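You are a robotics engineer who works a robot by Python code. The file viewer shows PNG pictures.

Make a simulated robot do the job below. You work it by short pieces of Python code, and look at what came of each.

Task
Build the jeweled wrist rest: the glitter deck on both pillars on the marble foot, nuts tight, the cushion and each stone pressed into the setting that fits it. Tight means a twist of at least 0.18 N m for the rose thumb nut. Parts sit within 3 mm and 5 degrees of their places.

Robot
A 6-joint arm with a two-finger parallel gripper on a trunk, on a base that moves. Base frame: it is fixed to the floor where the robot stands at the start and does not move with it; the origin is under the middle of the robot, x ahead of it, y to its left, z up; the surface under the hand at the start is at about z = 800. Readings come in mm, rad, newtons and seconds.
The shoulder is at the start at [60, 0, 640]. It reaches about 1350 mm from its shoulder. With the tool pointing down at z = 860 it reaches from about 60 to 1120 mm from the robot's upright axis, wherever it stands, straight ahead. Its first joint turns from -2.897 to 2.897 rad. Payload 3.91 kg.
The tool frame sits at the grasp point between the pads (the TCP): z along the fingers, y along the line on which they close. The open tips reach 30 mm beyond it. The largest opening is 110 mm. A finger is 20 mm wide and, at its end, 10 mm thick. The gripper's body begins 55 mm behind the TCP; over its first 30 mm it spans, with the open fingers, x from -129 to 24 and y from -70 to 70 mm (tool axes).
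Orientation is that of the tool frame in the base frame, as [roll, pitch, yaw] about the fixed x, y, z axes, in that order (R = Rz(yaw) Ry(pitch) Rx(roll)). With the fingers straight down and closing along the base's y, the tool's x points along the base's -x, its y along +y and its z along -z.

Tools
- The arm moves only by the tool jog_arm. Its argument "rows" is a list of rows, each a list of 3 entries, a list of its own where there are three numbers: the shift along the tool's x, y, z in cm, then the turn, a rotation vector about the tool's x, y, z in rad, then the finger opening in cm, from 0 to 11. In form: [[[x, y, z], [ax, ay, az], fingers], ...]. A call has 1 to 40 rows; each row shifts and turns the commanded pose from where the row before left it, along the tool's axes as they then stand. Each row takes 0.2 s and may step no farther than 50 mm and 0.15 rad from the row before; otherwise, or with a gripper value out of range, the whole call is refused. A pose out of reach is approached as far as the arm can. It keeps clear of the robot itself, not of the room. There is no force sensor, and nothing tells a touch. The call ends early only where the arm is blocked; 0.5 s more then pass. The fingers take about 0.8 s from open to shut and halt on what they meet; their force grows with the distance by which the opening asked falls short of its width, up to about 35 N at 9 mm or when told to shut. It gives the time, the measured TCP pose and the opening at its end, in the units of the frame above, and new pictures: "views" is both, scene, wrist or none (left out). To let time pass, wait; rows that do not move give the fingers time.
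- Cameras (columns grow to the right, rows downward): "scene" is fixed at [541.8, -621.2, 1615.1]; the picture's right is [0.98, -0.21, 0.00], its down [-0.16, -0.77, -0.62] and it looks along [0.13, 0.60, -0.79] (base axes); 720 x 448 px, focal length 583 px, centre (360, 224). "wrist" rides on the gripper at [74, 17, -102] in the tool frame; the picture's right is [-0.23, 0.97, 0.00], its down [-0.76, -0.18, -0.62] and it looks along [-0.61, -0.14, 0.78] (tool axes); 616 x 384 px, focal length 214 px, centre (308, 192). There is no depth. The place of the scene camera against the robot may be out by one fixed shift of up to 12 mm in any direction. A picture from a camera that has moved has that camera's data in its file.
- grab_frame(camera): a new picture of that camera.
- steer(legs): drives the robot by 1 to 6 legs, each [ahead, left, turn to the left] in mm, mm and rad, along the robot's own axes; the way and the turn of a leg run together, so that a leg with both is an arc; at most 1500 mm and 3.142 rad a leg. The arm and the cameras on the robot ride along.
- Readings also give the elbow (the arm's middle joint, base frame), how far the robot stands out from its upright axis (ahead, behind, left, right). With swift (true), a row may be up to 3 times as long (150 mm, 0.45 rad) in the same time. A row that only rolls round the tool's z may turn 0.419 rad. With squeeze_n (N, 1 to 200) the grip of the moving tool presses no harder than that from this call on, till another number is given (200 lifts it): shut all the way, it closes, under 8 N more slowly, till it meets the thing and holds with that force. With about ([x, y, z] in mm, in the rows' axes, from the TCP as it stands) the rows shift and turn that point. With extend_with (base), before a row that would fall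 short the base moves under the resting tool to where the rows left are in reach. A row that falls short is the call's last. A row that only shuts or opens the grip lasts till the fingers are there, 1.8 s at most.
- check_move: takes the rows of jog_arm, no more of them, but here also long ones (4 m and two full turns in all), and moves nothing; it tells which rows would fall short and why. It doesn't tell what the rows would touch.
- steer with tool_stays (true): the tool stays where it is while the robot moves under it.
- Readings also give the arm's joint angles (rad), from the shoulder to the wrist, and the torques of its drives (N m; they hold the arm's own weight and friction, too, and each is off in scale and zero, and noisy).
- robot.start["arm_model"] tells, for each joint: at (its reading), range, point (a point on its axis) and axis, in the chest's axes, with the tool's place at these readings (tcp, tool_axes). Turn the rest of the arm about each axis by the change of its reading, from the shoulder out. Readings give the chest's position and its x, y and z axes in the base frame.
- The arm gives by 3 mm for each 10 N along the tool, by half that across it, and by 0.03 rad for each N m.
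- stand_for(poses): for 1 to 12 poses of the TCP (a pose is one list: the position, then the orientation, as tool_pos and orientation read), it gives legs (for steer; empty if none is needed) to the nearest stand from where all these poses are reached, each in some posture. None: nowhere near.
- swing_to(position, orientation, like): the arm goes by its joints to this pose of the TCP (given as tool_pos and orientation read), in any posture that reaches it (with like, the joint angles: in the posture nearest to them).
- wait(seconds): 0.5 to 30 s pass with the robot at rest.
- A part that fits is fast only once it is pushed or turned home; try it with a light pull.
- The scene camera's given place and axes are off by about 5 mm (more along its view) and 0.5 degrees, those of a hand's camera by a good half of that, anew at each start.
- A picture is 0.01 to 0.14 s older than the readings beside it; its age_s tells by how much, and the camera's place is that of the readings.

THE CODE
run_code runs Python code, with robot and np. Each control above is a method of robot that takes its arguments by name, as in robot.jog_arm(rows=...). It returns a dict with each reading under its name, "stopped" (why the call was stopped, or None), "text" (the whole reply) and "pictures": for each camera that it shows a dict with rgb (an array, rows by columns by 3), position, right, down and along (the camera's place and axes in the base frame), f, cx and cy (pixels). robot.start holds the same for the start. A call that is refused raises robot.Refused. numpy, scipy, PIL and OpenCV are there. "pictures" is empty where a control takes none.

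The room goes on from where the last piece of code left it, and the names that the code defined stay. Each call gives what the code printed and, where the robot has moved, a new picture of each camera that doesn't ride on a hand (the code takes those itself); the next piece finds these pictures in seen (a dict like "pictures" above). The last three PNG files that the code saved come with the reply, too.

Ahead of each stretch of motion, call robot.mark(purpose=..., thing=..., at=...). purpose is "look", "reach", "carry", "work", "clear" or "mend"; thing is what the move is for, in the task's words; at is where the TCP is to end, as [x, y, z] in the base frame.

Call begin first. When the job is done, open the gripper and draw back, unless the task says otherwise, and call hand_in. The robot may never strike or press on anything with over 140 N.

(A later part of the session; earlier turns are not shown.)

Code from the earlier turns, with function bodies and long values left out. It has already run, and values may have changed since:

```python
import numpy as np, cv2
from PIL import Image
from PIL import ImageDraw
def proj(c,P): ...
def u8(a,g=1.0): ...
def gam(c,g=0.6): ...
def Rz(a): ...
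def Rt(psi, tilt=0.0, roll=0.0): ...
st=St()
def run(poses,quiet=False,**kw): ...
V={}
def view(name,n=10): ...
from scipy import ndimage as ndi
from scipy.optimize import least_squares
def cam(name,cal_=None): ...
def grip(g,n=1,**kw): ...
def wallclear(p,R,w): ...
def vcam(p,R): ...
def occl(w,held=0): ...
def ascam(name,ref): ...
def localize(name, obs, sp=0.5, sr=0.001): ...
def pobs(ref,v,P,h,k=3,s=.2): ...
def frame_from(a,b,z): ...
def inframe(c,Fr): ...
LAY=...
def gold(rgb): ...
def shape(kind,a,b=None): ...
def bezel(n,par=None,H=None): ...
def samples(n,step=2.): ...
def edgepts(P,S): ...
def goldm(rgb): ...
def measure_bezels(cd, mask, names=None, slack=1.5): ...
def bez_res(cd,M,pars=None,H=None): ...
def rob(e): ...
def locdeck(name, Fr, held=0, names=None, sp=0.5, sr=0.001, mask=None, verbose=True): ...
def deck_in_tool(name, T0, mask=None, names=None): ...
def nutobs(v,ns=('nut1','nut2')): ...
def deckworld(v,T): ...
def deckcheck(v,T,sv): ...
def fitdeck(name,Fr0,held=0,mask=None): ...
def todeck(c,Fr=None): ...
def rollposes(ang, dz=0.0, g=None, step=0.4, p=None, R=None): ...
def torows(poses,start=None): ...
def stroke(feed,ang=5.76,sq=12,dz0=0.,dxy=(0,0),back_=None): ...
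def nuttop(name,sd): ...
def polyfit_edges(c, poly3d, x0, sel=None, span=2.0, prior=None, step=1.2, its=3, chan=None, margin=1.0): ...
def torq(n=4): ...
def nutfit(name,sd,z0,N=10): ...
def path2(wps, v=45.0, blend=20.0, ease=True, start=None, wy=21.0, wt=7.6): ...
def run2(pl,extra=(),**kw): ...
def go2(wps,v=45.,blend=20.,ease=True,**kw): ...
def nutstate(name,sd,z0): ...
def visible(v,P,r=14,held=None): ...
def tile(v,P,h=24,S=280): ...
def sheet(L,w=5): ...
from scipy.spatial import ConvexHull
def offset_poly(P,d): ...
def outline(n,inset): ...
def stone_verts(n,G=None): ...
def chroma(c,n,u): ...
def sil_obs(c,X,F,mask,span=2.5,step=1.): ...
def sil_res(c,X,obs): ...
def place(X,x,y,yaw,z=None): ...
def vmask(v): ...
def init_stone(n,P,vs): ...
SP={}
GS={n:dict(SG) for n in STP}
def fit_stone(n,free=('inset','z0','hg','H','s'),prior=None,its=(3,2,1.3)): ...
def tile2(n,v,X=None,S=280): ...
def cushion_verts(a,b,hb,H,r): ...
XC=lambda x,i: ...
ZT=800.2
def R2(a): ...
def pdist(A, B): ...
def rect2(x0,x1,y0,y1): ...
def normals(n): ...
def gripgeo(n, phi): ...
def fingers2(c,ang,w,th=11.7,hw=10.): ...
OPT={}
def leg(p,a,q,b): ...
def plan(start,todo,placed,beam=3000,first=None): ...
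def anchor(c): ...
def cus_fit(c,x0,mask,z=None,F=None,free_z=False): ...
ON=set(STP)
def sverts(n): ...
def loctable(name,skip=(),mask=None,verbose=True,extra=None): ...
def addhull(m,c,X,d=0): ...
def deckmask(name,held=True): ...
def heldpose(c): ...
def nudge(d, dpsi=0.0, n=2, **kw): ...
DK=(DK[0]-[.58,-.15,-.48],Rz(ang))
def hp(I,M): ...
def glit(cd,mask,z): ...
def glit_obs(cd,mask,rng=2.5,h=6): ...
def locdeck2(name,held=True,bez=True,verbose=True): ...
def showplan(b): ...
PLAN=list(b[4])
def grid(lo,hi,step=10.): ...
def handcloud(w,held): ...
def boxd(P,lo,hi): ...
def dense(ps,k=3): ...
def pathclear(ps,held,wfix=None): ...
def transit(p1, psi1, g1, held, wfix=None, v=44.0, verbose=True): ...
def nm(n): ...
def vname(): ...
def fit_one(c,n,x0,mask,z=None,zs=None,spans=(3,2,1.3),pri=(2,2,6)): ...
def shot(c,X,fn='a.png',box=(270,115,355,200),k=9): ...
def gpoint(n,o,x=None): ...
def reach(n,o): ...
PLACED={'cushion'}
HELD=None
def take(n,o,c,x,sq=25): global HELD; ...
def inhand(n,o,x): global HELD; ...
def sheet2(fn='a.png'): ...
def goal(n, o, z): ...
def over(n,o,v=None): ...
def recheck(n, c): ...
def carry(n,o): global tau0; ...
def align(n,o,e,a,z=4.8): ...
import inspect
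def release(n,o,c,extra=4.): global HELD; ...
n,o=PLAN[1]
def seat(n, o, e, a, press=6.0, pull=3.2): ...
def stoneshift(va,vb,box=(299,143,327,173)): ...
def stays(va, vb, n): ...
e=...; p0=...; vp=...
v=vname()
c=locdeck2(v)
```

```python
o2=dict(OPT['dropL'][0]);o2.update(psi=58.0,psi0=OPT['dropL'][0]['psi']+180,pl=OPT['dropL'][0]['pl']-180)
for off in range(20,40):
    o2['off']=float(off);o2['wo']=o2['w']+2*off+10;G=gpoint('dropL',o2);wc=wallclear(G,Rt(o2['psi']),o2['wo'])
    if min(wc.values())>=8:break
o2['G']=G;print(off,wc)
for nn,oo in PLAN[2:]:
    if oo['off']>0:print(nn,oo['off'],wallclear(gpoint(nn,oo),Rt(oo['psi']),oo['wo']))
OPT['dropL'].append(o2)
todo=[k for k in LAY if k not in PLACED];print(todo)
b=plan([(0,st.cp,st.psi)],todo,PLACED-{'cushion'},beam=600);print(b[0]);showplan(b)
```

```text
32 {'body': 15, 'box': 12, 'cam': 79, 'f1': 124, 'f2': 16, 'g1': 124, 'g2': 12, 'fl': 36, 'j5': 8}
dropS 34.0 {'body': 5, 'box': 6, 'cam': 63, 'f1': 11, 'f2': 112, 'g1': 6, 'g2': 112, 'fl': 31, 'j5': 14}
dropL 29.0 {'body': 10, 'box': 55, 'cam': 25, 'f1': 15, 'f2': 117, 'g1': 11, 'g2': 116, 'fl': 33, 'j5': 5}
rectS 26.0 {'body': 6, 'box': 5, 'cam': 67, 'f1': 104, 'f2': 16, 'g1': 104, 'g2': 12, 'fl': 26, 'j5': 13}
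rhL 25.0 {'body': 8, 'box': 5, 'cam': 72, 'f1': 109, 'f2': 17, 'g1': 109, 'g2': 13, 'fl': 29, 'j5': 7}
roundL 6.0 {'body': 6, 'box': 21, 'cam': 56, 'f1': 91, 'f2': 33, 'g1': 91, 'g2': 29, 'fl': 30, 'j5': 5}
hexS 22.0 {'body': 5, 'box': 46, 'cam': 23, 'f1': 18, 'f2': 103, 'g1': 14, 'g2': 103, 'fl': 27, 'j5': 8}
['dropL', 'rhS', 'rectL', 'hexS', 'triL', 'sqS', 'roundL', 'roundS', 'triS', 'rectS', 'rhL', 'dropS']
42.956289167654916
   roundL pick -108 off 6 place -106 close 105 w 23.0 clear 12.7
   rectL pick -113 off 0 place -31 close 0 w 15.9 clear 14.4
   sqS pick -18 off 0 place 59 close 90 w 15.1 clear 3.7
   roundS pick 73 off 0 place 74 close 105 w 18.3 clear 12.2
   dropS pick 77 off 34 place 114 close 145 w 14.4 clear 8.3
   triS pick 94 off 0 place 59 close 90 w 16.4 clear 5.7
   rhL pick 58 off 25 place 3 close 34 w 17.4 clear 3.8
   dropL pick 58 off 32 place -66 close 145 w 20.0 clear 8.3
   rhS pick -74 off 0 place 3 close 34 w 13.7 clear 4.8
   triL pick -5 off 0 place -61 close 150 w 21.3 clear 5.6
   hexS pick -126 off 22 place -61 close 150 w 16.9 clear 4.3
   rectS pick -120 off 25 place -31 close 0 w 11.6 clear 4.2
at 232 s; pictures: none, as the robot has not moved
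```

```python
PLAN=list(b[4])
for nn,oo in PLAN:
    if oo['off']>0:
        oo['off']+=3. if nn!='dropL' else 1.;oo['wo']=min(oo['w']+2*oo['off']+10,108)
    print(nn,oo['off'],round(oo['wo'],1),min(wallclear(gpoint(nn,oo),Rt(oo['psi']),oo['wo']).items(),key=lambda t:t[1]))
def seat(n,o,e,a,press=5.5,pull=.9):
    # in, press through the catch, ease off into a light pull
    global vp
    robot.mark(purpose='work',thing=nm(n),at=[float(b) for b in st.cp+[0,0,-e[2]]])
    if np.hypot(*e[:2])>.4:
        nudge([-e[0]*.8,-e[1]*.8,-e[2]-1.5],n=3);c,e,a=over(n,o)
        if e[2]>2.0:print('NOT IN');return c,e,a,False
        nudge([0,0,1.5-press],n=2)
    else: nudge([-e[0]*.8,-e[1]*.8,-e[2]-press],n=4)
    c,e0,a=over(n,o);vp='w%d'%st.k
    if e0[2]>0.7:print('NOT HOME');return c,e0,a,False
    p0=st.cp.copy();run([(p0+[0,0,(press+pull)*f],st.cR,0) for f in (.45,.8,.95,1)]);c,e,a=over(n,o)
    ok=np.linalg.norm(e-e0)<.25;print('HOLDS' if ok else 'MOVED',(e-e0).round(2));return c,e,a,ok
def debias(n,sym=True):
    HELD['o'][0]+=.35
    HELD['o'][1]=HELD['exp'][1] if sym else (HELD['o'][1]+HELD['exp'][1])/2
st.cp=c['p'].copy();n,o=PLAN[0];c,x=reach(n,o);sheet2()
Image.fromarray(u8(gam(c,.7)['rgb'])).resize((1232,768)).save('b.png')
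```

```text
roundL 9.0 51.0 ('body', 8)
rectL 0.0 25.9 ('j5', 28)
sqS 0.0 25.1 ('box', 173)
roundS 0.0 28.3 ('j5', 315)
dropS 37.0 98.4 ('g2', 6)
triS 0.0 26.4 ('j5', 31)
rhL 28.0 83.4 ('box', 8)
dropL 33.0 96.0 ('j5', 9)
rhS 0.0 23.7 ('box', 248)
triL 0.0 31.3 ('box', 171)
hexS 25.0 76.9 ('body', 8)
rectS 28.0 77.6 ('body', 8)
rows 10 {'cushion': np.float64(18.4), 'deck': np.float64(11.2), 'wall': 8, 'table': np.float64(30.9)} 924 0 1 0.35
t=234.7 p [ 974.9 -127.9  854.8] psi -108.49 z-axis [-0.0053  0.0018 -1.    ] w 51.6 cmd-p [0.67 3.96 1.6 ] dR [-0.1  -0.3   0.29] q [0.14 0.6  0.   1.13 0.   1.42 1.75] tau [ -0.9 -61.6  -1.5 -20.3  -0.6   0.    0.2] stop None
w97 table [('rhL', 43)] dv [-0.1  -0.22  0.27] [-0.1  0.  -0. ] p [ 974.68 -128.02  855.55] psi -108.50
roundL fit [ 984.09 -127.4    -3.37   -0.  ] n 89 med 0.2 sd [0.07 0.06 1.79 0.01]
was [ 984.12 -126.75   -3.2 ] tool [ 974.68 -128.02  855.55] target [ 975.54 -124.59  834.4 ]
at 235 s; pictures: scene, a.png, b.png
```

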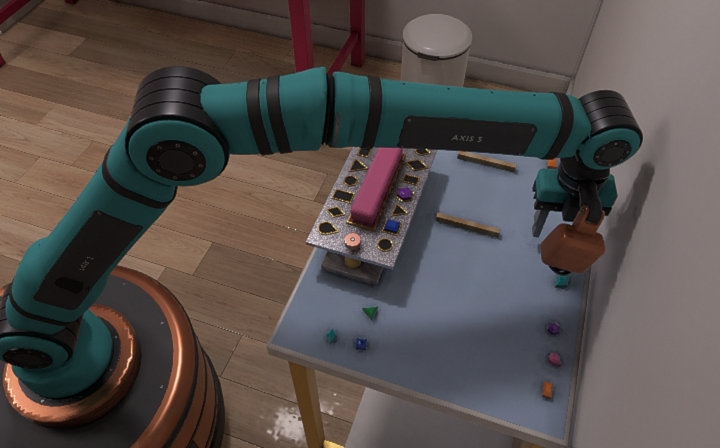

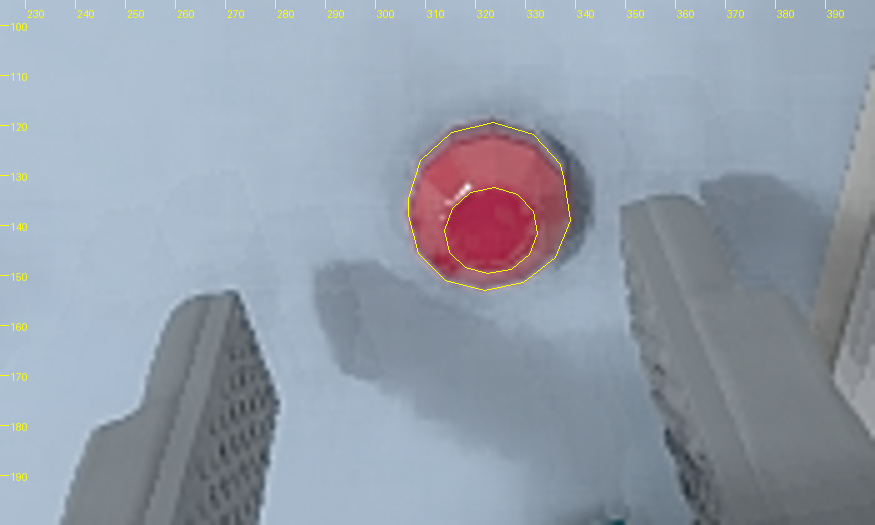

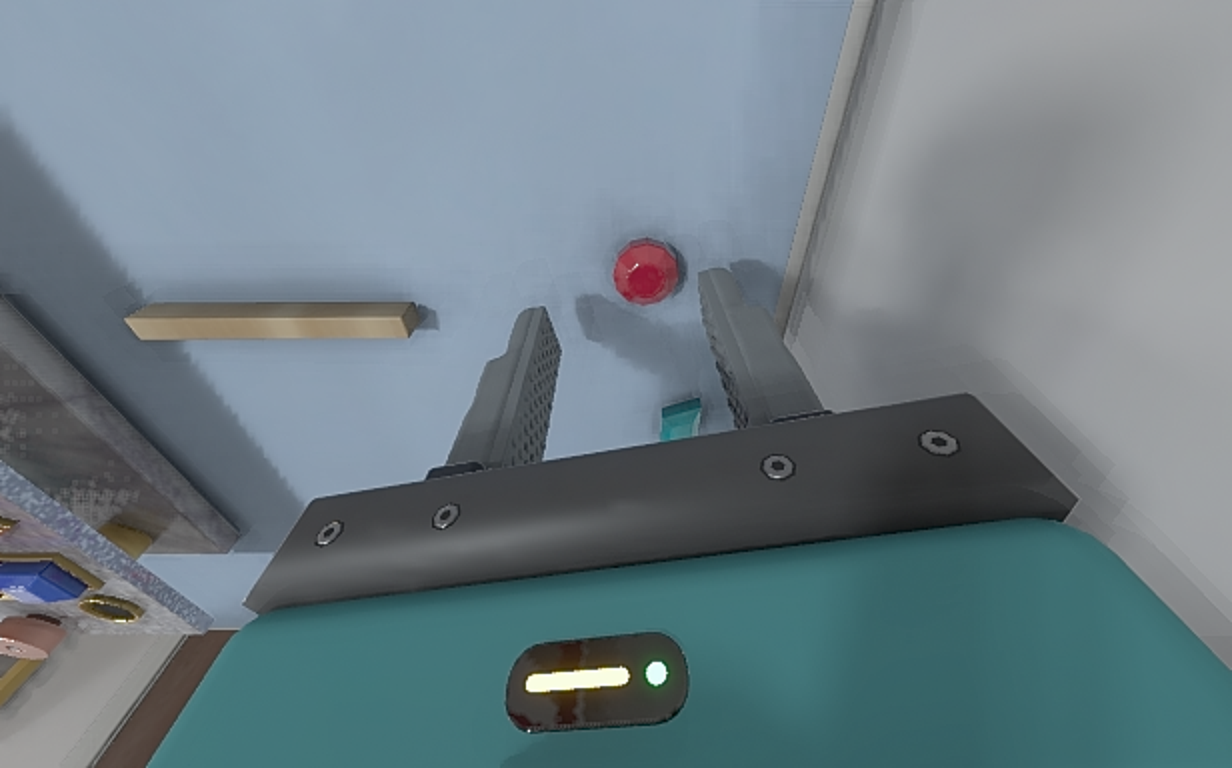

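```python
c=take(n,o,c,x,sq=35);sheet2()
```

```text
t=236.7 p [ 976.3 -121.4  835.9] psi -108.61 z-axis [ 0.0012  0.0017 -1.    ] w 22.9 cmd-p [-0.76 -3.19 -1.5 ] dR [-0.1   0.07  0.41] q [0.13 0.6  0.   1.16 0.   1.37 1.76] tau [ -0.1 -62.3  -1.6 -20.   -0.4  -0.1  -0. ] stop None
roundL fit [ 975.7  -124.22    2.92    0.  ] n 70 med 0.3 sd [0.09 0.07 1.31 0.01]
   expected [ 975.39 -124.49   -3.51]
   in hand [-2.47  0.21 35.57] expected [-2.82 -0.   35.57] dyaw 6.42 width 22.9 of 23.0
at 237 s; pictures: scene, a.png
```

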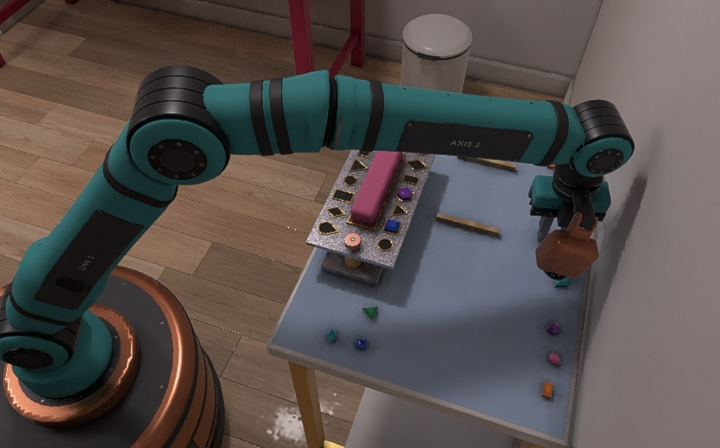

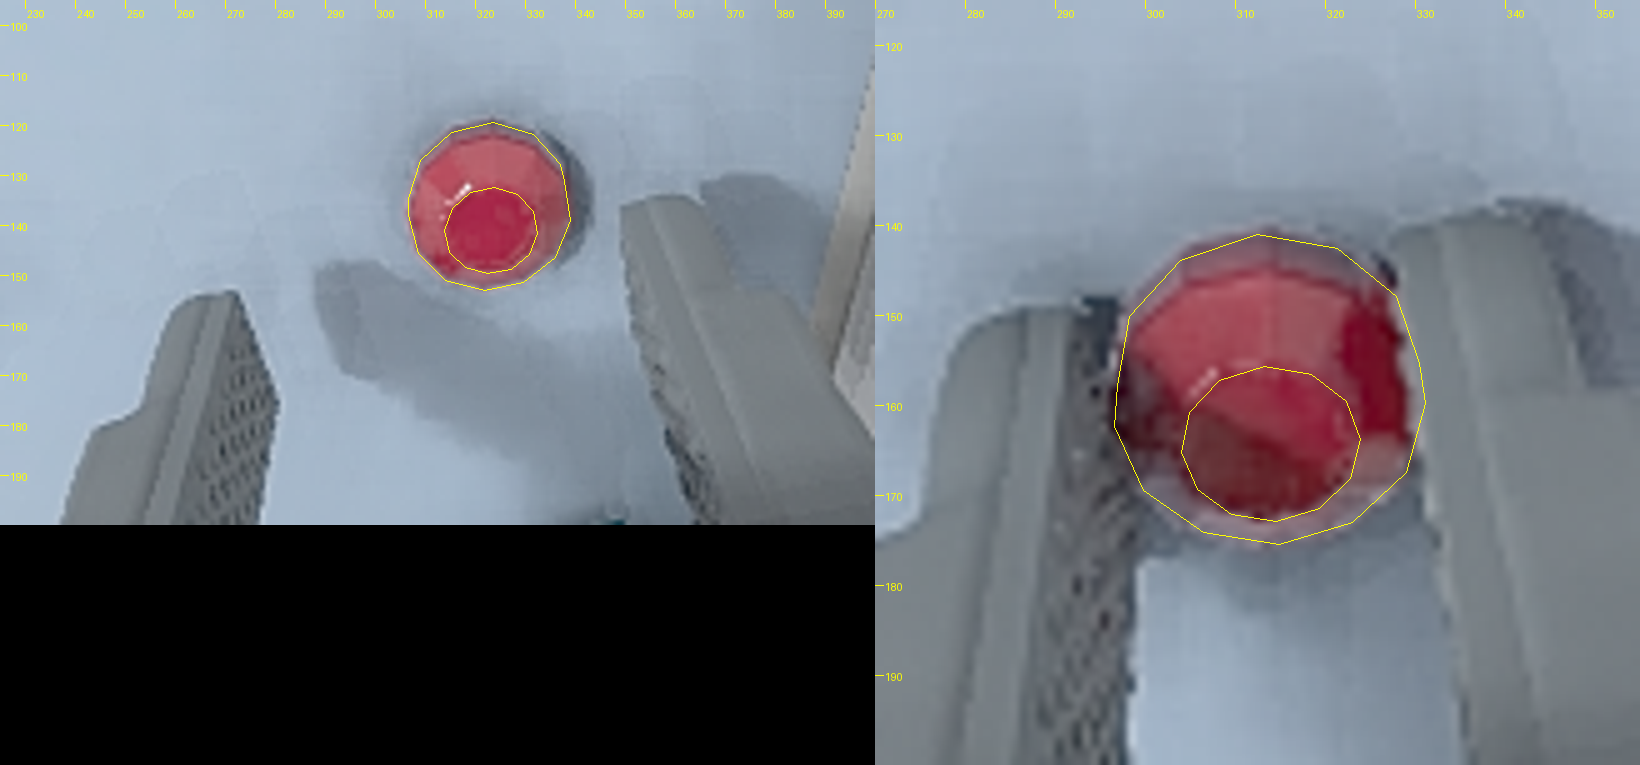

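```python
v='w%d'%st.k
def rectify(c,x,z,half=16,k=16):
    g=np.arange(-half,half,1/k);A,B=np.meshgrid(g,-g);P=np.stack([A+x[0],B+x[1],np.full_like(A,z)],-1);U=proj(c,P.reshape(-1,3)).reshape(*A.shape,2).astype(np.float32)
    return cv2.remap(c['rgb'].astype(np.float32),U[...,0]-.5,U[...,1]-.5,cv2.INTER_CUBIC)
def marks(I,yaw,N,r0,r1,half=16,k=16):
    lo,hi=np.percentile(I,[1,99.5]);im=Image.fromarray(u8((I-lo)/(hi-lo)*255));d=ImageDraw.Draw(im)
    for t in np.radians(yaw+np.arange(N)*360/N):d.line([((half+r*np.cos(t))*k,(half-r*np.sin(t))*k) for r in(r0,r1)],fill='yellow')
    return im
c97=cam('w97');c98=cam(v)
st.im=[marks(rectify(c97,(984.09,-127.4),ZT+7.3),-3.37,12,12.6,15),marks(rectify(c98,(975.7,-124.22),ZT+7.3),2.92,12,12.6,15),marks(rectify(inframe(cam('w76'),DK),LAY['roundS'],3.8),0,12,12.,15)]
sheet2()
```

```text
at 237 s; pictures: a.png
```

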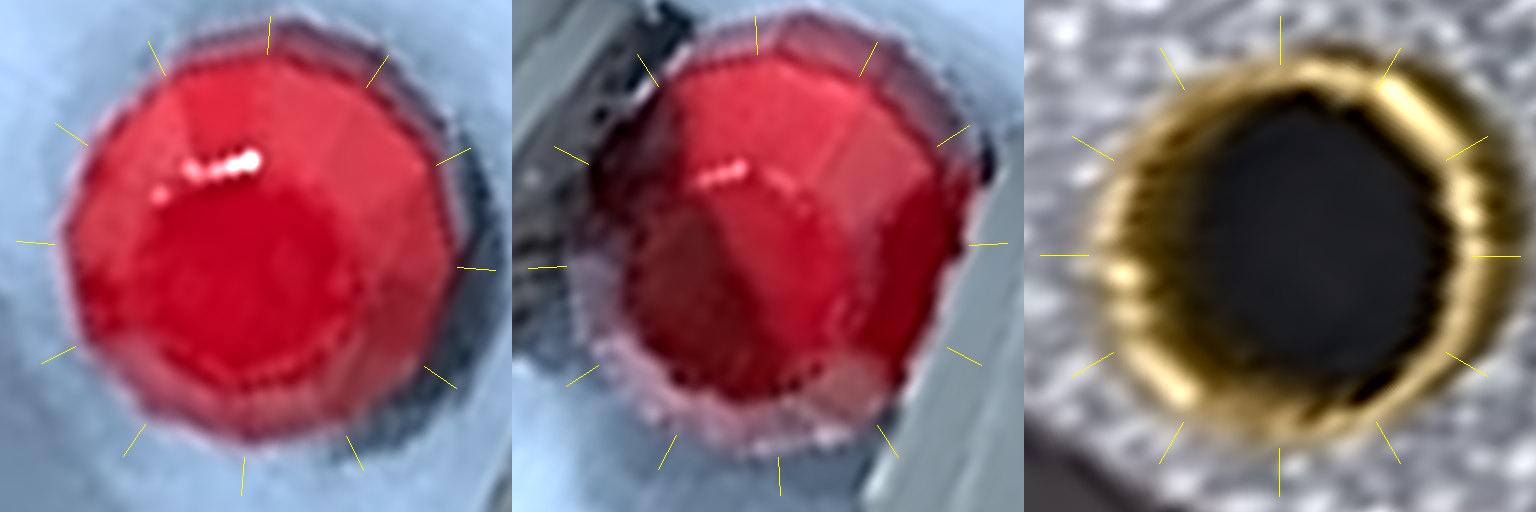

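```python
def refit(n,o,c,yaw=None,ins=None):
    # in-hand pose with the turn fixed by the pads
    x0=c['p']+c['R']@HELD['o'];yw=np.degrees(np.arctan2(*(c['R']@HELD['B'])[[1,0],0]))-HELD['dyaw'] if yaw is None else yaw
    if ins is not None:GS[n]['inset']=ins;HELD['X']=sverts(n)
    y,X,sd=fit_one(c,n,(x0[0],x0[1],yw),occl(st.w),pri=(1.5,1.5,.05));HELD['o']=c['R'].T@(np.array([y[0],y[1],ZT])-c['p']);HELD['B']=c['R'].T@Rz(y[2]);HELD['dyaw']=0.;print(HELD['o'].round(2));return X
c=cam(v);X=refit(n,o,c);st.im=[shot(c,X,None)];debias(n);ZGRIP=834.0
st.cp=st.cp+[-.3,-1.3,-.5]
c,e,a,xh=carry(n,o);sheet2()
```

```text
roundL fit [ 975.48 -124.36   -3.51    0.  ] n 69 med 0.32 sd [0.1  0.07 0.05 0.01]
[-2.67  0.05 35.57]
rows 13 {'cushion': np.float64(10.6), 'deck': np.float64(15.3), 'wall': 8, 'table': np.float64(14.2)} 944 0 1 0.35
t=239.7 p [717.7 121.4 906.7] psi -106.49 z-axis [ 7.e-04  4.e-03 -1.e+00] w 22.9 cmd-p [-0.94 -1.61  0.13] dR [-0.23  0.04  0.32] q [-0.18  0.13  0.    1.72  0.    1.29  2.04] tau [ -1.2 -35.2  -0.4 -20.2  -0.4  -0.1   0.1] stop None
w99 bez 77 0.27 glit 52 0.1 dv [-0.23  0.09  0.1 ] [ 1.1 -1.5  0.4] tool in deck [112.17  49.2   43.67]
   stone-setting [2.07 0.61 8.09] yaw -0.31 lean [-0.0031  0.0002] dtau [0. 0. 0. 0. 0. 0. 0.]
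roundL fit [-0.15 -0.39 -0.06  0.  ] n 56 med 0.25 sd [0.11 0.08 1.62 0.01]
at 240 s; pictures: scene, a.png
```

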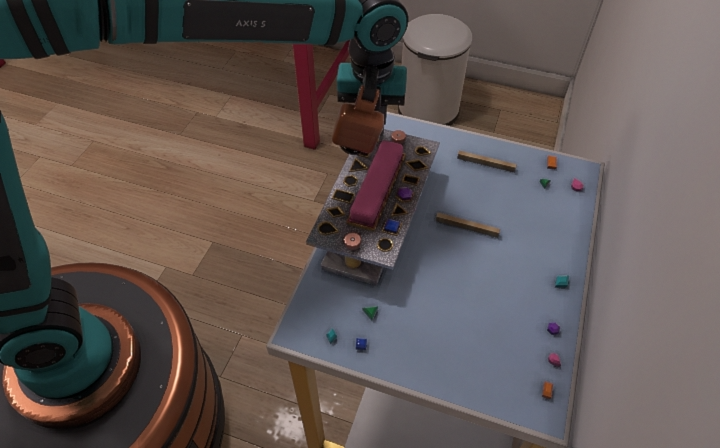

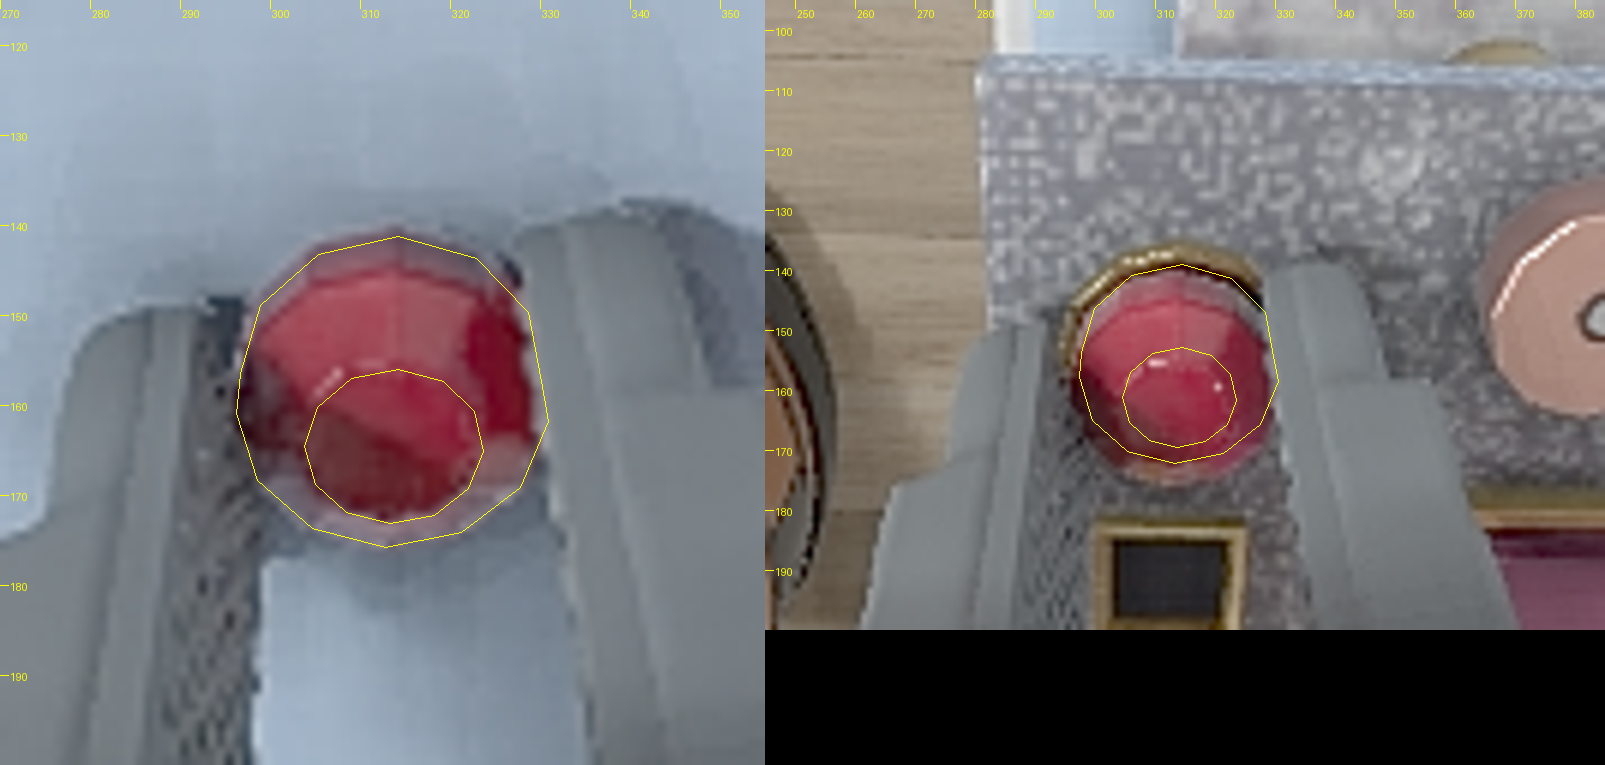

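```python
c,e,a=align(n,o,e*[.85,.85,1],a);tau0=st.tau.copy()
if np.hypot(*e[:2])<.9:c,e,a,ok=seat(n,o,e,a)
```

```text
t=240.7 p [716.6 120.  902.6] psi -106.49 z-axis [ 5.e-04  3.e-03 -1.e+00] w 22.9 cmd-p [-0.31 -1.98  0.94] dR [-0.17  0.03  0.32] q [-0.18  0.13  0.    1.72  0.    1.28  2.04] tau [  0.2 -36.3  -0.5 -20.   -0.4   0.    0.3] stop None
w100 bez 72 0.35 glit 54 0.11 dv [0.53 0.04 0.14] [ 1.6 -2.2  0.5] tool in deck [110.47  48.96  40.09]
   stone-setting [0.31 0.37 4.52] yaw -0.32 lean [-0.0016  0.0003] dtau [ 1.4 -1.2 -0.   0.2  0.   0.1  0.2]
t=241.5 p [716.5 119.1 899.7] psi -106.60 z-axis [-1.5e-03  5.0e-04 -1.0e+00] w 22.9 cmd-p [-0.09 -1.45 -2.18] dR [-0.03 -0.09  0.43] q [-0.18  0.14  0.    1.73  0.    1.27  2.04] tau [ -2.3 -32.2  -0.4 -18.9  -0.2  -0.4   0.1] stop None
w101 bez 65 0.35 glit 53 0.11 dv [ 0.24 -0.55  0.03] [ 1.4 -2.1  0.9] tool in deck [109.55  48.31  35.67]
   stone-setting [-0.67 -0.27  0.1 ] yaw -0.32 lean [ 0.     -0.0002] dtau [-2.4  4.1  0.1  1.1  0.2 -0.4 -0.2]
t=242.0 p [716.4 119.1 899.6] psi -106.60 z-axis [-0.0034  0.001  -1.    ] w 22.9 cmd-p [ 0.01 -1.45 -6.08] dR [-0.06 -0.2   0.43] q [-0.18  0.14  0.    1.73  0.    1.28  2.04] tau [ -1.1 -26.   -1.1 -15.2  -0.1  -0.6   0. ] stop None
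w102 bez 64 0.34 glit 53 0.12 dv [ 0.24 -0.67 -0.02] [ 1.4 -1.9  1. ] tool in deck [109.39  48.33  35.48]
   stone-setting [-0.84 -0.2  -0.09] yaw -0.31 lean [ 0.0006 -0.0016] dtau [-1.3 10.3 -0.6  4.8  0.2 -0.6 -0.3]
t=242.9 p [716.6 119.  899.6] psi -106.60 z-axis [-0.0073  0.0022 -1.    ] w 22.9 cmd-p [-0.19 -1.35  0.32] dR [-0.12 -0.42  0.43] q [-0.18  0.14  0.    1.73  0.    1.28  2.04] tau [ -2.3 -34.8  -1.8 -22.3  -0.4  -0.8   0.1] stop None
w103 bez 64 0.39 glit 52 0.12 dv [-0.26 -0.02  0.32] [ 1.3 -2.1  0.6] tool in deck [109.47  48.14  35.52]
   stone-setting [-0.8  -0.23 -0.05] yaw -0.33 lean [ 0.0018 -0.0058] dtau [-2.4  1.5 -1.3 -2.3 -0.  -0.9 -0.2]
HOLDS [ 0.04 -0.04  0.04]
at 243 s; pictures: scene
```

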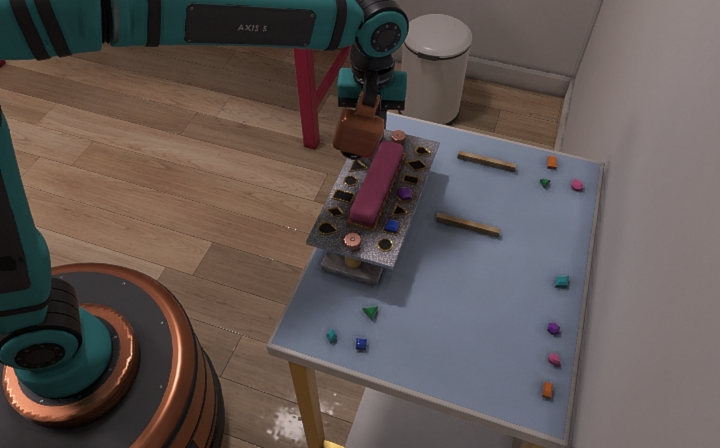

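```python
def release(n,o,c,extra=4.):
    global HELD
    robot.mark(purpose='clear',thing=nm(n),at=[float(a) for a in c['p']+[0,0,25]])
    va='w%d'%st.k;grip(max(o['w'],st.w+.8)+extra,quiet=True);v=vname();view(v);c2=locdeck2(v,verbose=False)
    print('   hand sprang',(todeck(c2)[0]-todeck(c)[0]).round(2),'cmd-p',(st.cp-c2['p']).round(2));stays(va,v,n)
    PLACED.add(n);HELD=None;st.cp=st.cp+(c2['p']-st.cp)*.5
    return shot(inframe(c2,DK),np.array(sverts(n))+[*LAY[n],.2],None,box=(275,120,355,190),k=7)
def anchor(c,g=(.55,.55,.8)): st.cp=st.cp+(c['p']-st.cp)*np.array(g)
im_=release(n,o,c)
n,o=PLAN[1];c,x=reach(n,o);st.im.insert(0,im_);sheet2()
```

```text
hand sprang [ 0.83 -0.49  0.56] cmd-p [-1.19 -1.7   0.07]
   stone shift px [-1.08  0.93] if it stayed [-0.98  0.65] => stone rose 0.37, hand rose 0.56
rows 12 {'cushion': np.float64(19.7), 'deck': np.float64(10.1), 'wall': 28, 'table': np.float64(30.2)} 924 0 1 0.35
t=246.7 p [1051.3   47.3  855.1] psi -113.59 z-axis [-0.0024  0.001  -1.    ] w 26.1 cmd-p [-0.27 -0.4   0.9 ] dR [-0.06 -0.14  0.16] q [-0.05  0.75  0.    0.86  0.    1.52  2.03] tau [  0.  -69.7  -1.4 -20.1  -0.5   0.1   0.1] stop None
w105 table [('dropL', 26), ('roundS', 41), ('triS', 45)] dv [ 0.14  0.18 -0.08] [ 0.  -0.  -0.2] p [1051.27   47.7   855.38] psi -113.58
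rectL fit [1050.53   45.69  156.59    0.  ] n 121 med 0.2 sd [0.06 0.06 0.4  0.01]
was [1051.03   46.9   156.57] tool [1051.27   47.7   855.38] target [1050.53   45.69  834.  ]
at 247 s; pictures: scene, a.png
```

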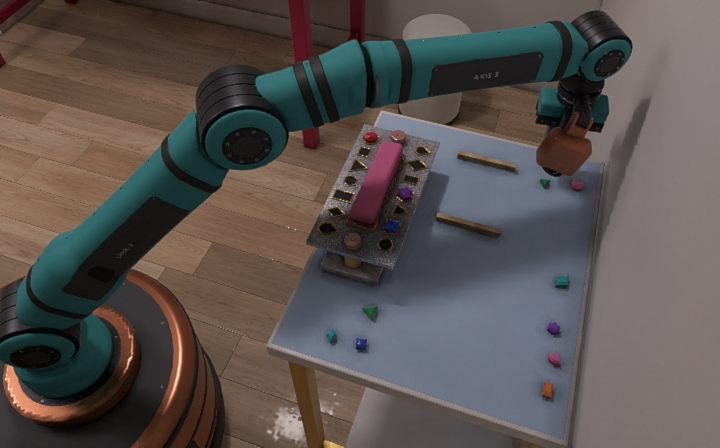

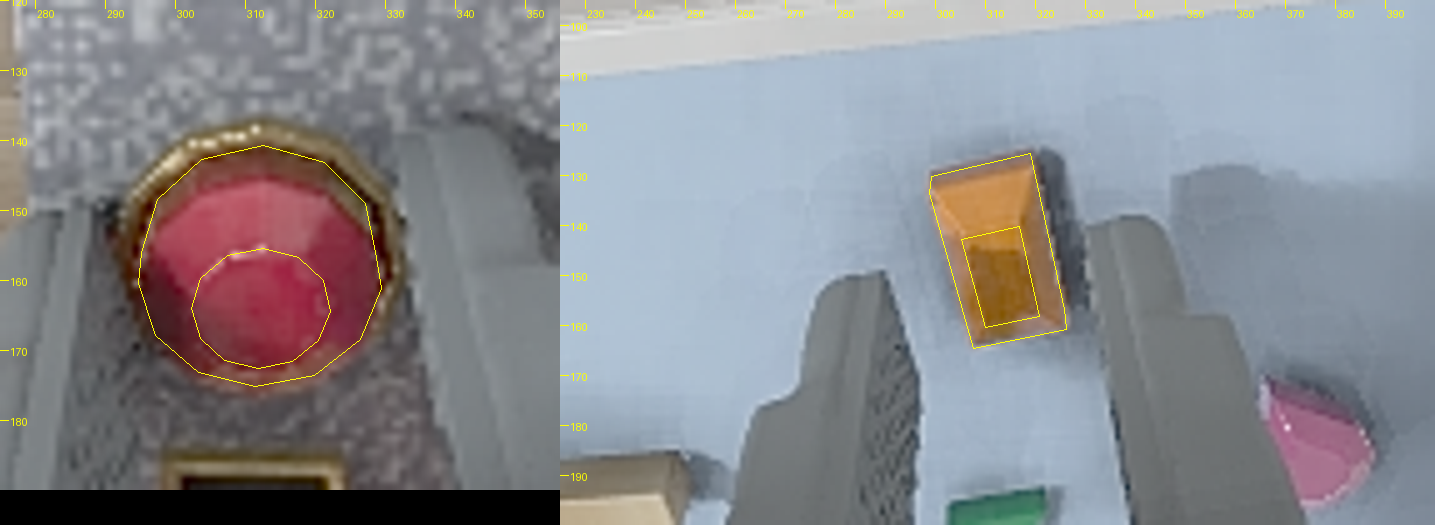

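```python
c=take(n,o,c,x,sq=35);X=refit(n,o,c);st.im=[st.im[-1],shot(c,X,None)];sheet2()
```

```text
t=248.3 p [1049.2   44.8  833.8] psi -113.59 z-axis [-0.0033  0.0014 -1.    ] w 14.8 cmd-p [1.33 0.89 0.2 ] dR [-0.08 -0.19  0.19] q [-0.04  0.74  0.    0.91  0.    1.48  2.03] tau [ -1.2 -68.4  -0.5 -21.1  -0.4   0.4   0. ] stop None
w106 table [('dropL', 47), ('triS', 32)] dv [-0.32  0.43 -0.2 ] [0.1 0.1 0. ] p [1049.45   45.45  833.94] psi -113.56
rectL fit [1049.5    46.27 -202.97    0.  ] n 61 med 0.31 sd [0.18 0.1  0.86 0.01]
   expected [1049.61   46.09 -203.56]
   in hand [ 0.82 -0.16 33.74] expected [6.900e-01 1.000e-02 3.374e+01] dyaw 0.59 width 14.8 of 15.9
rectL fit [1049.37   46.32  156.44    0.  ] n 63 med 0.35 sd [0.11 0.07 0.05 0.01]
[ 0.81 -0.3  33.74]
at 248 s; pictures: scene, a.png
```

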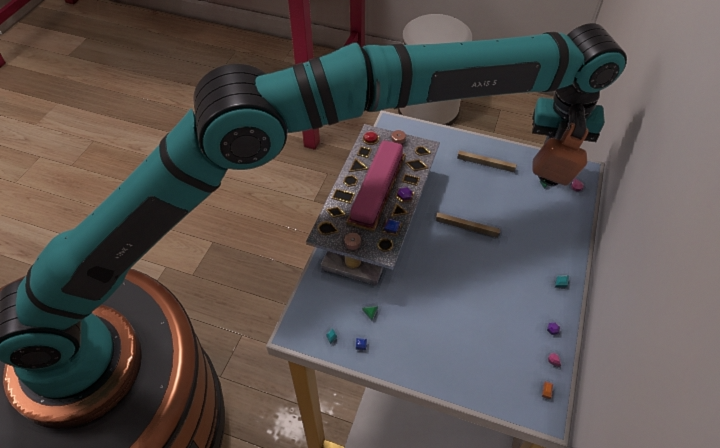

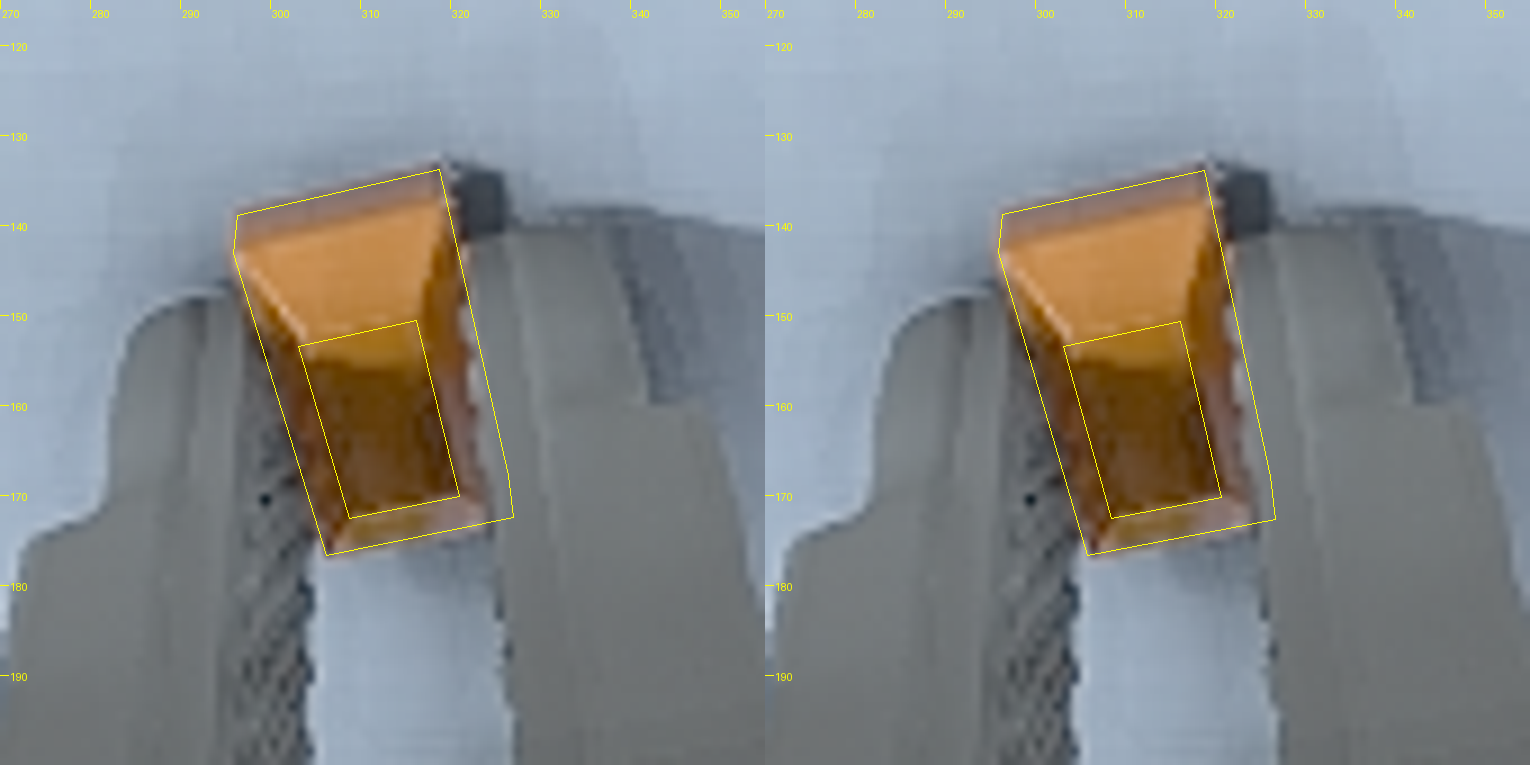

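```python
ZGRIP=834.5
robot.mark(purpose='mend',thing=nm(n),at=[float(b) for b in st.cp+[0,0,1.3]])
grip(st.w+4,quiet=True);p=st.cp+[0,0,1.4];run([(p,st.cR,st.g),(p,st.cR,0)],squeeze_n=35)
cp_=st.cp.copy();st.im=[];c=inhand(n,o,np.array([1049.4,46.3,156.44]));st.cp=(cp_+c['p'])/2;X=refit(n,o,c);st.im=[shot(c,X,None)];sheet2()
```

```text
t=250.0 p [1050.5   46.1  834.1] psi -113.71 z-axis [-5.9e-03  4.0e-04 -1.0e+00] w 14.8 cmd-p [-1.05 -0.65  1.24] dR [-0.02 -0.34  0.3 ] q [-0.04  0.75  0.    0.9   0.    1.49  2.03] tau [ -1.6 -69.4  -1.4 -20.2  -0.6   0.2   0.2] stop None
w107 table [('dropL', 47), ('triS', 33)] dv [-0.2  -0.02  0.07] [0.  0.1 0. ] p [1050.42   46.19  835.14] psi -113.64
rectL fit [1050.06   46.18 -203.46    0.  ] n 57 med 0.14 sd [0.17 0.09 0.79 0.01]
   expected [1050.15   45.97 -203.64]
   in hand [-0.04 -0.14 34.94] expected [-1.900e-01  3.000e-02  3.494e+01] dyaw 0.18 width 14.8 of 15.9
rectL fit [1050.04   46.2   156.36    0.  ] n 55 med 0.14 sd [0.11 0.07 0.05 0.01]
[-3.000e-02 -1.600e-01  3.494e+01]
at 250 s; pictures: scene, a.png
```

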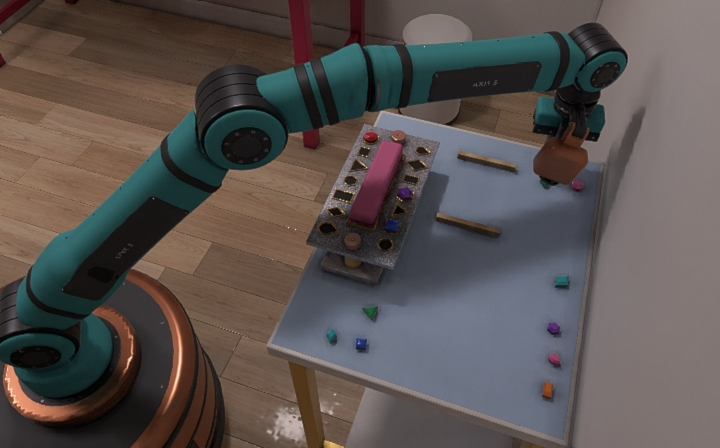

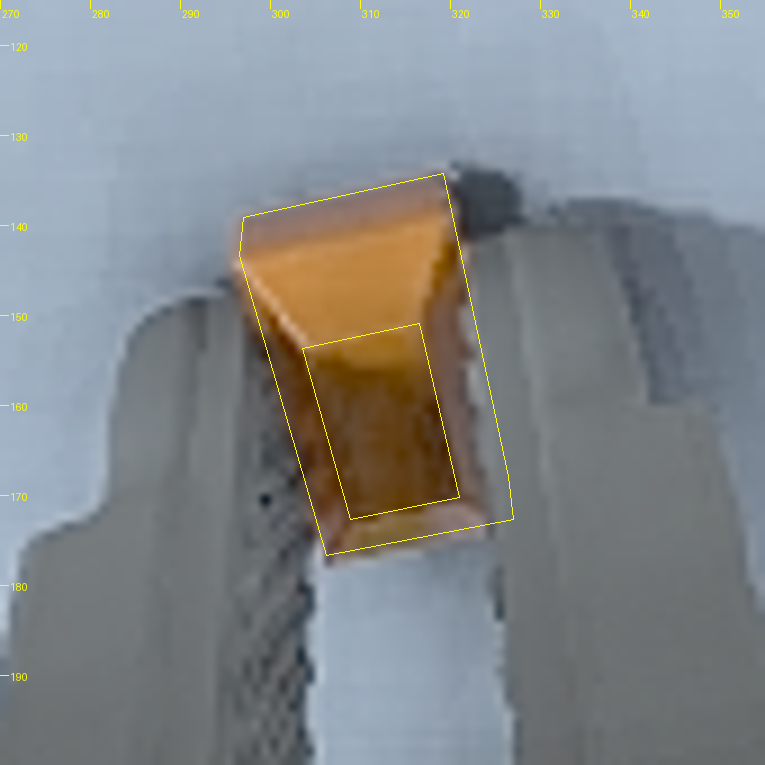

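```python
def put(n,o):
    global tau0
    st.im=[];c,e,a,xh=carry(n,o)
    if np.hypot(*e[:2])>4 or abs(a)>3:return c,e,a,False
    c,e,a=align(n,o,e*[.85,.85,1],a)
    if np.hypot(*e[:2])>.9:c,e,a=align(n,o,e*[.8,.8,1],a,z=min(e[2],4.6))
    tau0=st.tau.copy()
    if np.hypot(*e[:2])>.9:return c,e,a,False
    return seat(n,o,e,a)
debias(n);c,e,a,ok=put(n,o)
st.im.append(shot(inframe(c,DK),np.array(sverts(n))+[*LAY[n],.2],None,box=(275,120,355,190),k=8));sheet2()
```

```text
rows 15 {'cushion': np.float64(8.8), 'deck': np.float64(14.5), 'wall': 28, 'table': np.float64(13.5)} 944 0 1 0.35
t=253.4 p [642.   -5.9 906.3] psi -31.32 z-axis [-0.0046 -0.0037 -1.    ] w 14.8 cmd-p [-0.17  0.07 -0.1 ] dR [ 0.21 -0.26  0.14] q [ 0.01 -0.    0.    1.88 -0.    1.27  0.54] tau [  0.3 -26.3  -0.6 -19.8  -0.3  -0.    0. ] stop None
w108 bez 137 0.17 glit 108 0.05 dv [0.13 0.5  0.62] [-0.1 -0.6  0.3] tool in deck [-35.84  47.08  43.65]
   stone-setting [ 0.01 -0.63  8.71] yaw -0.13 lean [-0.0003 -0.0026] dtau [0. 0. 0. 0. 0. 0. 0.]
rectL fit [0.01 0.03 0.47 0.  ] n 39 med 0.06 sd [0.18 0.06 0.76 0.01]
t=254.2 p [641.4  -3.5 902.7] psi -31.32 z-axis [-0.0019 -0.0031 -1.    ] w 14.8 cmd-p [-0.03 -2.06 -0.41] dR [ 0.18 -0.11  0.14] q [ 0.01 -0.    0.    1.88 -0.    1.26  0.54] tau [ -0.5 -27.2  -1.8 -20.3  -0.5  -0.2   0.1] stop None
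w109 bez 130 0.16 glit 105 0.04 dv [ 0.24 -0.56 -0.27] [-0.6 -0.3 -0.4] tool in deck [-34.92  48.1   39.44]
   stone-setting [0.93 0.37 4.5 ] yaw -0.14 lean [-0.0005 -0.0018] dtau [-0.8 -1.  -1.2 -0.5 -0.2 -0.1  0. ]
t=254.9 p [640.3  -4.8 903.6] psi -31.32 z-axis [-0.0019 -0.0031 -1.    ] w 14.8 cmd-p [ 0.94 -1.55 -1.31] dR [ 0.18 -0.11  0.14] q [ 0.01 -0.    0.    1.88 -0.    1.26  0.54] tau [ -1.3 -26.6  -1.  -19.8  -0.6  -0.    0.2] stop None
w110 bez 131 0.17 glit 105 0.04 dv [ 1.11 -0.6  -0.03] [-1.3 -0.3 -1. ] tool in deck [-35.83  47.95  39.99]
   stone-setting [0.03 0.22 5.04] yaw -0.14 lean [-0.0008 -0.0019] dtau [-1.6 -0.3 -0.4 -0.1 -0.3  0.   0.1]
t=256.0 p [641.2  -5.  897.5] psi -31.20 z-axis [-0.001  -0.0036 -1.    ] w 14.8 cmd-p [ 0.18 -1.46 -5.75] dR [ 0.21 -0.06  0.03] q [ 0.01 -0.    0.    1.89 -0.    1.25  0.54] tau [ -2.4 -18.7  -1.  -13.8  -0.1   0.2   0.2] stop None
w111 bez 132 0.18 glit 104 0.04 dv [ 0.74 -0.5  -0.24] [-1.4 -0.6 -0.6] tool in deck [-35.8   47.81  34.35]
   stone-setting [ 0.07 -0.01 -0.59] yaw -0.11 lean [-0.0008  0.0007] dtau [-1.1  7.9 -0.   6.1  0.4  0.3  0. ]
t=257.0 p [641.2  -5.  897.5] psi -31.20 z-axis [ 7.0e-04 -4.6e-03 -1.0e+00] w 14.8 cmd-p [ 0.18 -1.46  0.65] dR [0.27 0.04 0.03] q [ 0.01 -0.    0.    1.89 -0.    1.25  0.54] tau [ -1.5 -29.1  -0.9 -19.2  -0.2   0.8   0.2] stop None
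w112 bez 132 0.16 glit 104 0.04 dv [ 0.71 -0.49 -0.24] [-1.  -0.4 -0.5] tool in deck [-35.81  47.83  34.37]
   stone-setting [ 0.06 -0.02 -0.58] yaw -0.11 lean [-0.0011  0.0014] dtau [-0.2 -2.5  0.1  0.6  0.4  0.9 -0. ]
HOLDS [-0.   -0.    0.01]
at 257 s; pictures: scene, a.png
```

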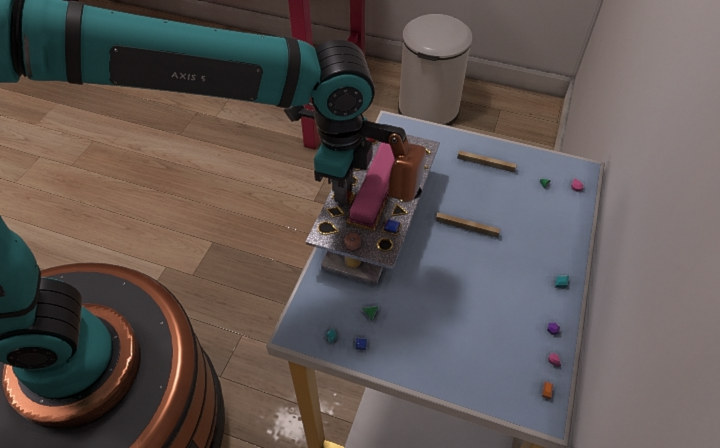

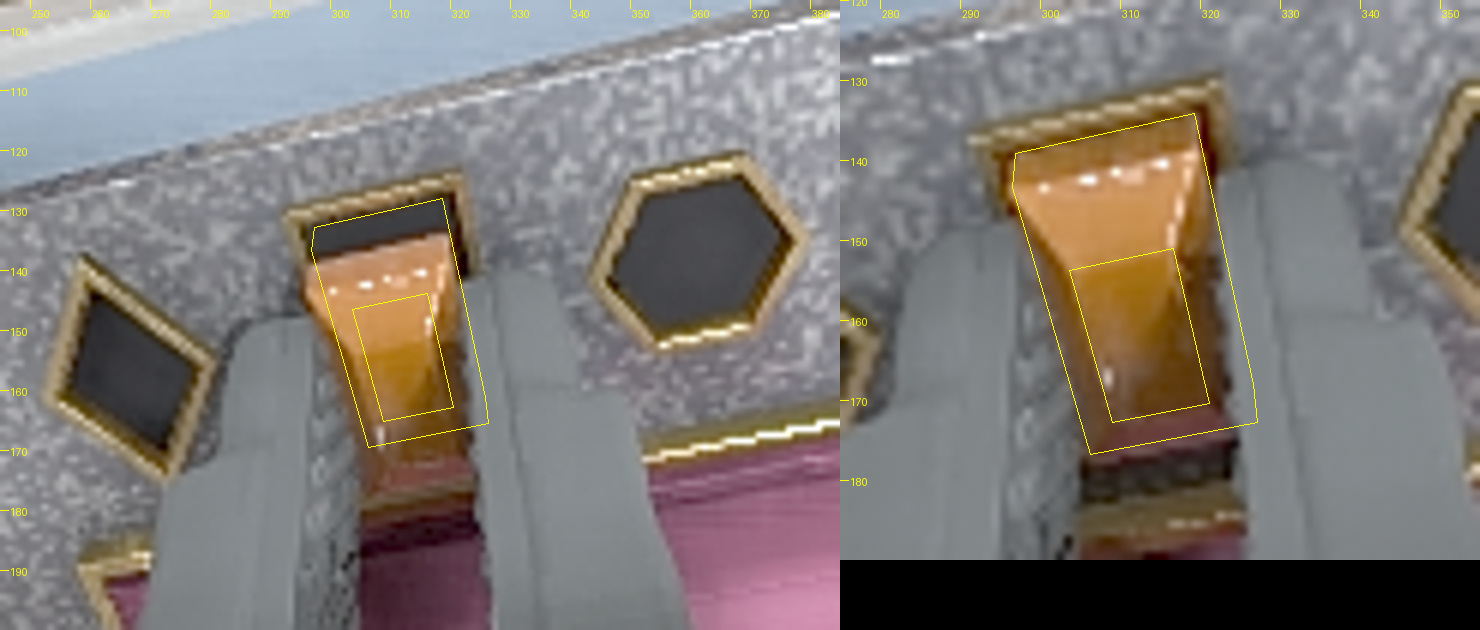

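```python
def take(n,o,c,x,sq=35):
    global HELD
    anchor(c);G=gpoint(n,o,x);dpsi=0. if o['off']>8 else (x[2]-SP[n][2])
    wo=o['wo'] if o['off']>0 else o['w']+7
    pl=path2([(st.cp+(G-st.cp)*[1,1,.45],st.psi+dpsi,0,wo),(G,None,0,wo)],v=11,blend=2);run2(pl,quiet=True)
    v=vname();view(v);c=loctable(v);d=G+[0,0,.8]-c['p'];print('   landed off',(-d).round(2))
    ex=c['R'][:,0]*[1,1,0];fix=np.array([0,0,d[2] if abs(d[2])>.6 else 0.])+(ex*(d@ex)*.7 if abs(d@ex)>1.2 else 0)
    p=st.cp+fix;run([(p,st.cR,wo)]*int(np.any(fix))+[(p,st.cR,0)],squeeze_n=sq);ON.discard(n);p=st.cp.copy();c=inhand(n,o,x);st.cp=(p+c['p'])/2;return c
def put(n,o):
    global tau0
    st.im=[];c,e,a,xh=carry(n,o)
    if np.hypot(*e[:2])>4.5 or abs(a)>3:return c,e,a,False
    c,e,a=align(n,o,e*[.8,.8,1],a)
    if np.hypot(*e[:2])>1.25:c,e,a=align(n,o,e*[.8,.8,1],a,z=min(e[2],4.6))
    tau0=st.tau.copy()
    if np.hypot(*e[:2])>1.25:return c,e,a,False
    c,e,a,ok=seat(n,o,e,a)
    st.im.append(shot(inframe(c,DK),np.array(sverts(n))+[*LAY[n],.2],None,box=(275,120,355,190),k=8));return c,e,a,ok
im_=release(n,o,c)
n,o=PLAN[2];c,x=reach(n,o);st.im.insert(0,im_);sheet2()
```

```text
hand sprang [0.15 0.64 0.8 ] cmd-p [ 0.03 -1.35 -0.78]
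   stone shift px [0.51 1.8 ] if it stayed [0.   0.28] => stone rose 2.06, hand rose 0.80
rows 10 {'cushion': np.float64(5.9), 'deck': np.float64(15.7), 'wall': 173, 'table': np.float64(32.2)} 934 0 1 0.55
t=260.8 p [ 621.1 -245.4  856.8] psi -18.08 z-axis [-0.0011  0.0031 -1.    ] w 24.9 cmd-p [-0.01  0.66 -0.3 ] dR [-0.18 -0.06  0.32] q [ 0.41  0.07  0.    1.89  0.    1.18 -0.1 ] tau [ -0.8 -30.1  -1.3 -19.6  -0.4  -0.1   0.1] stop None
w114 table [('triL', 91), ('rhS', 83), ('triS', 28)] dv [-0.3  -0.31  0.35] [0.  0.1 0.4] p [ 620.38 -245.63  856.97] psi -18.02
sqS fit [ 620.95 -244.76   72.36    0.  ] n 81 med 0.2 sd [0.06 0.07 0.71 0.01]
was [ 621.09 -244.74   72.24] tool [ 620.38 -245.63  856.97] target [ 620.95 -244.76  834.5 ]
at 261 s; pictures: scene, a.png
```

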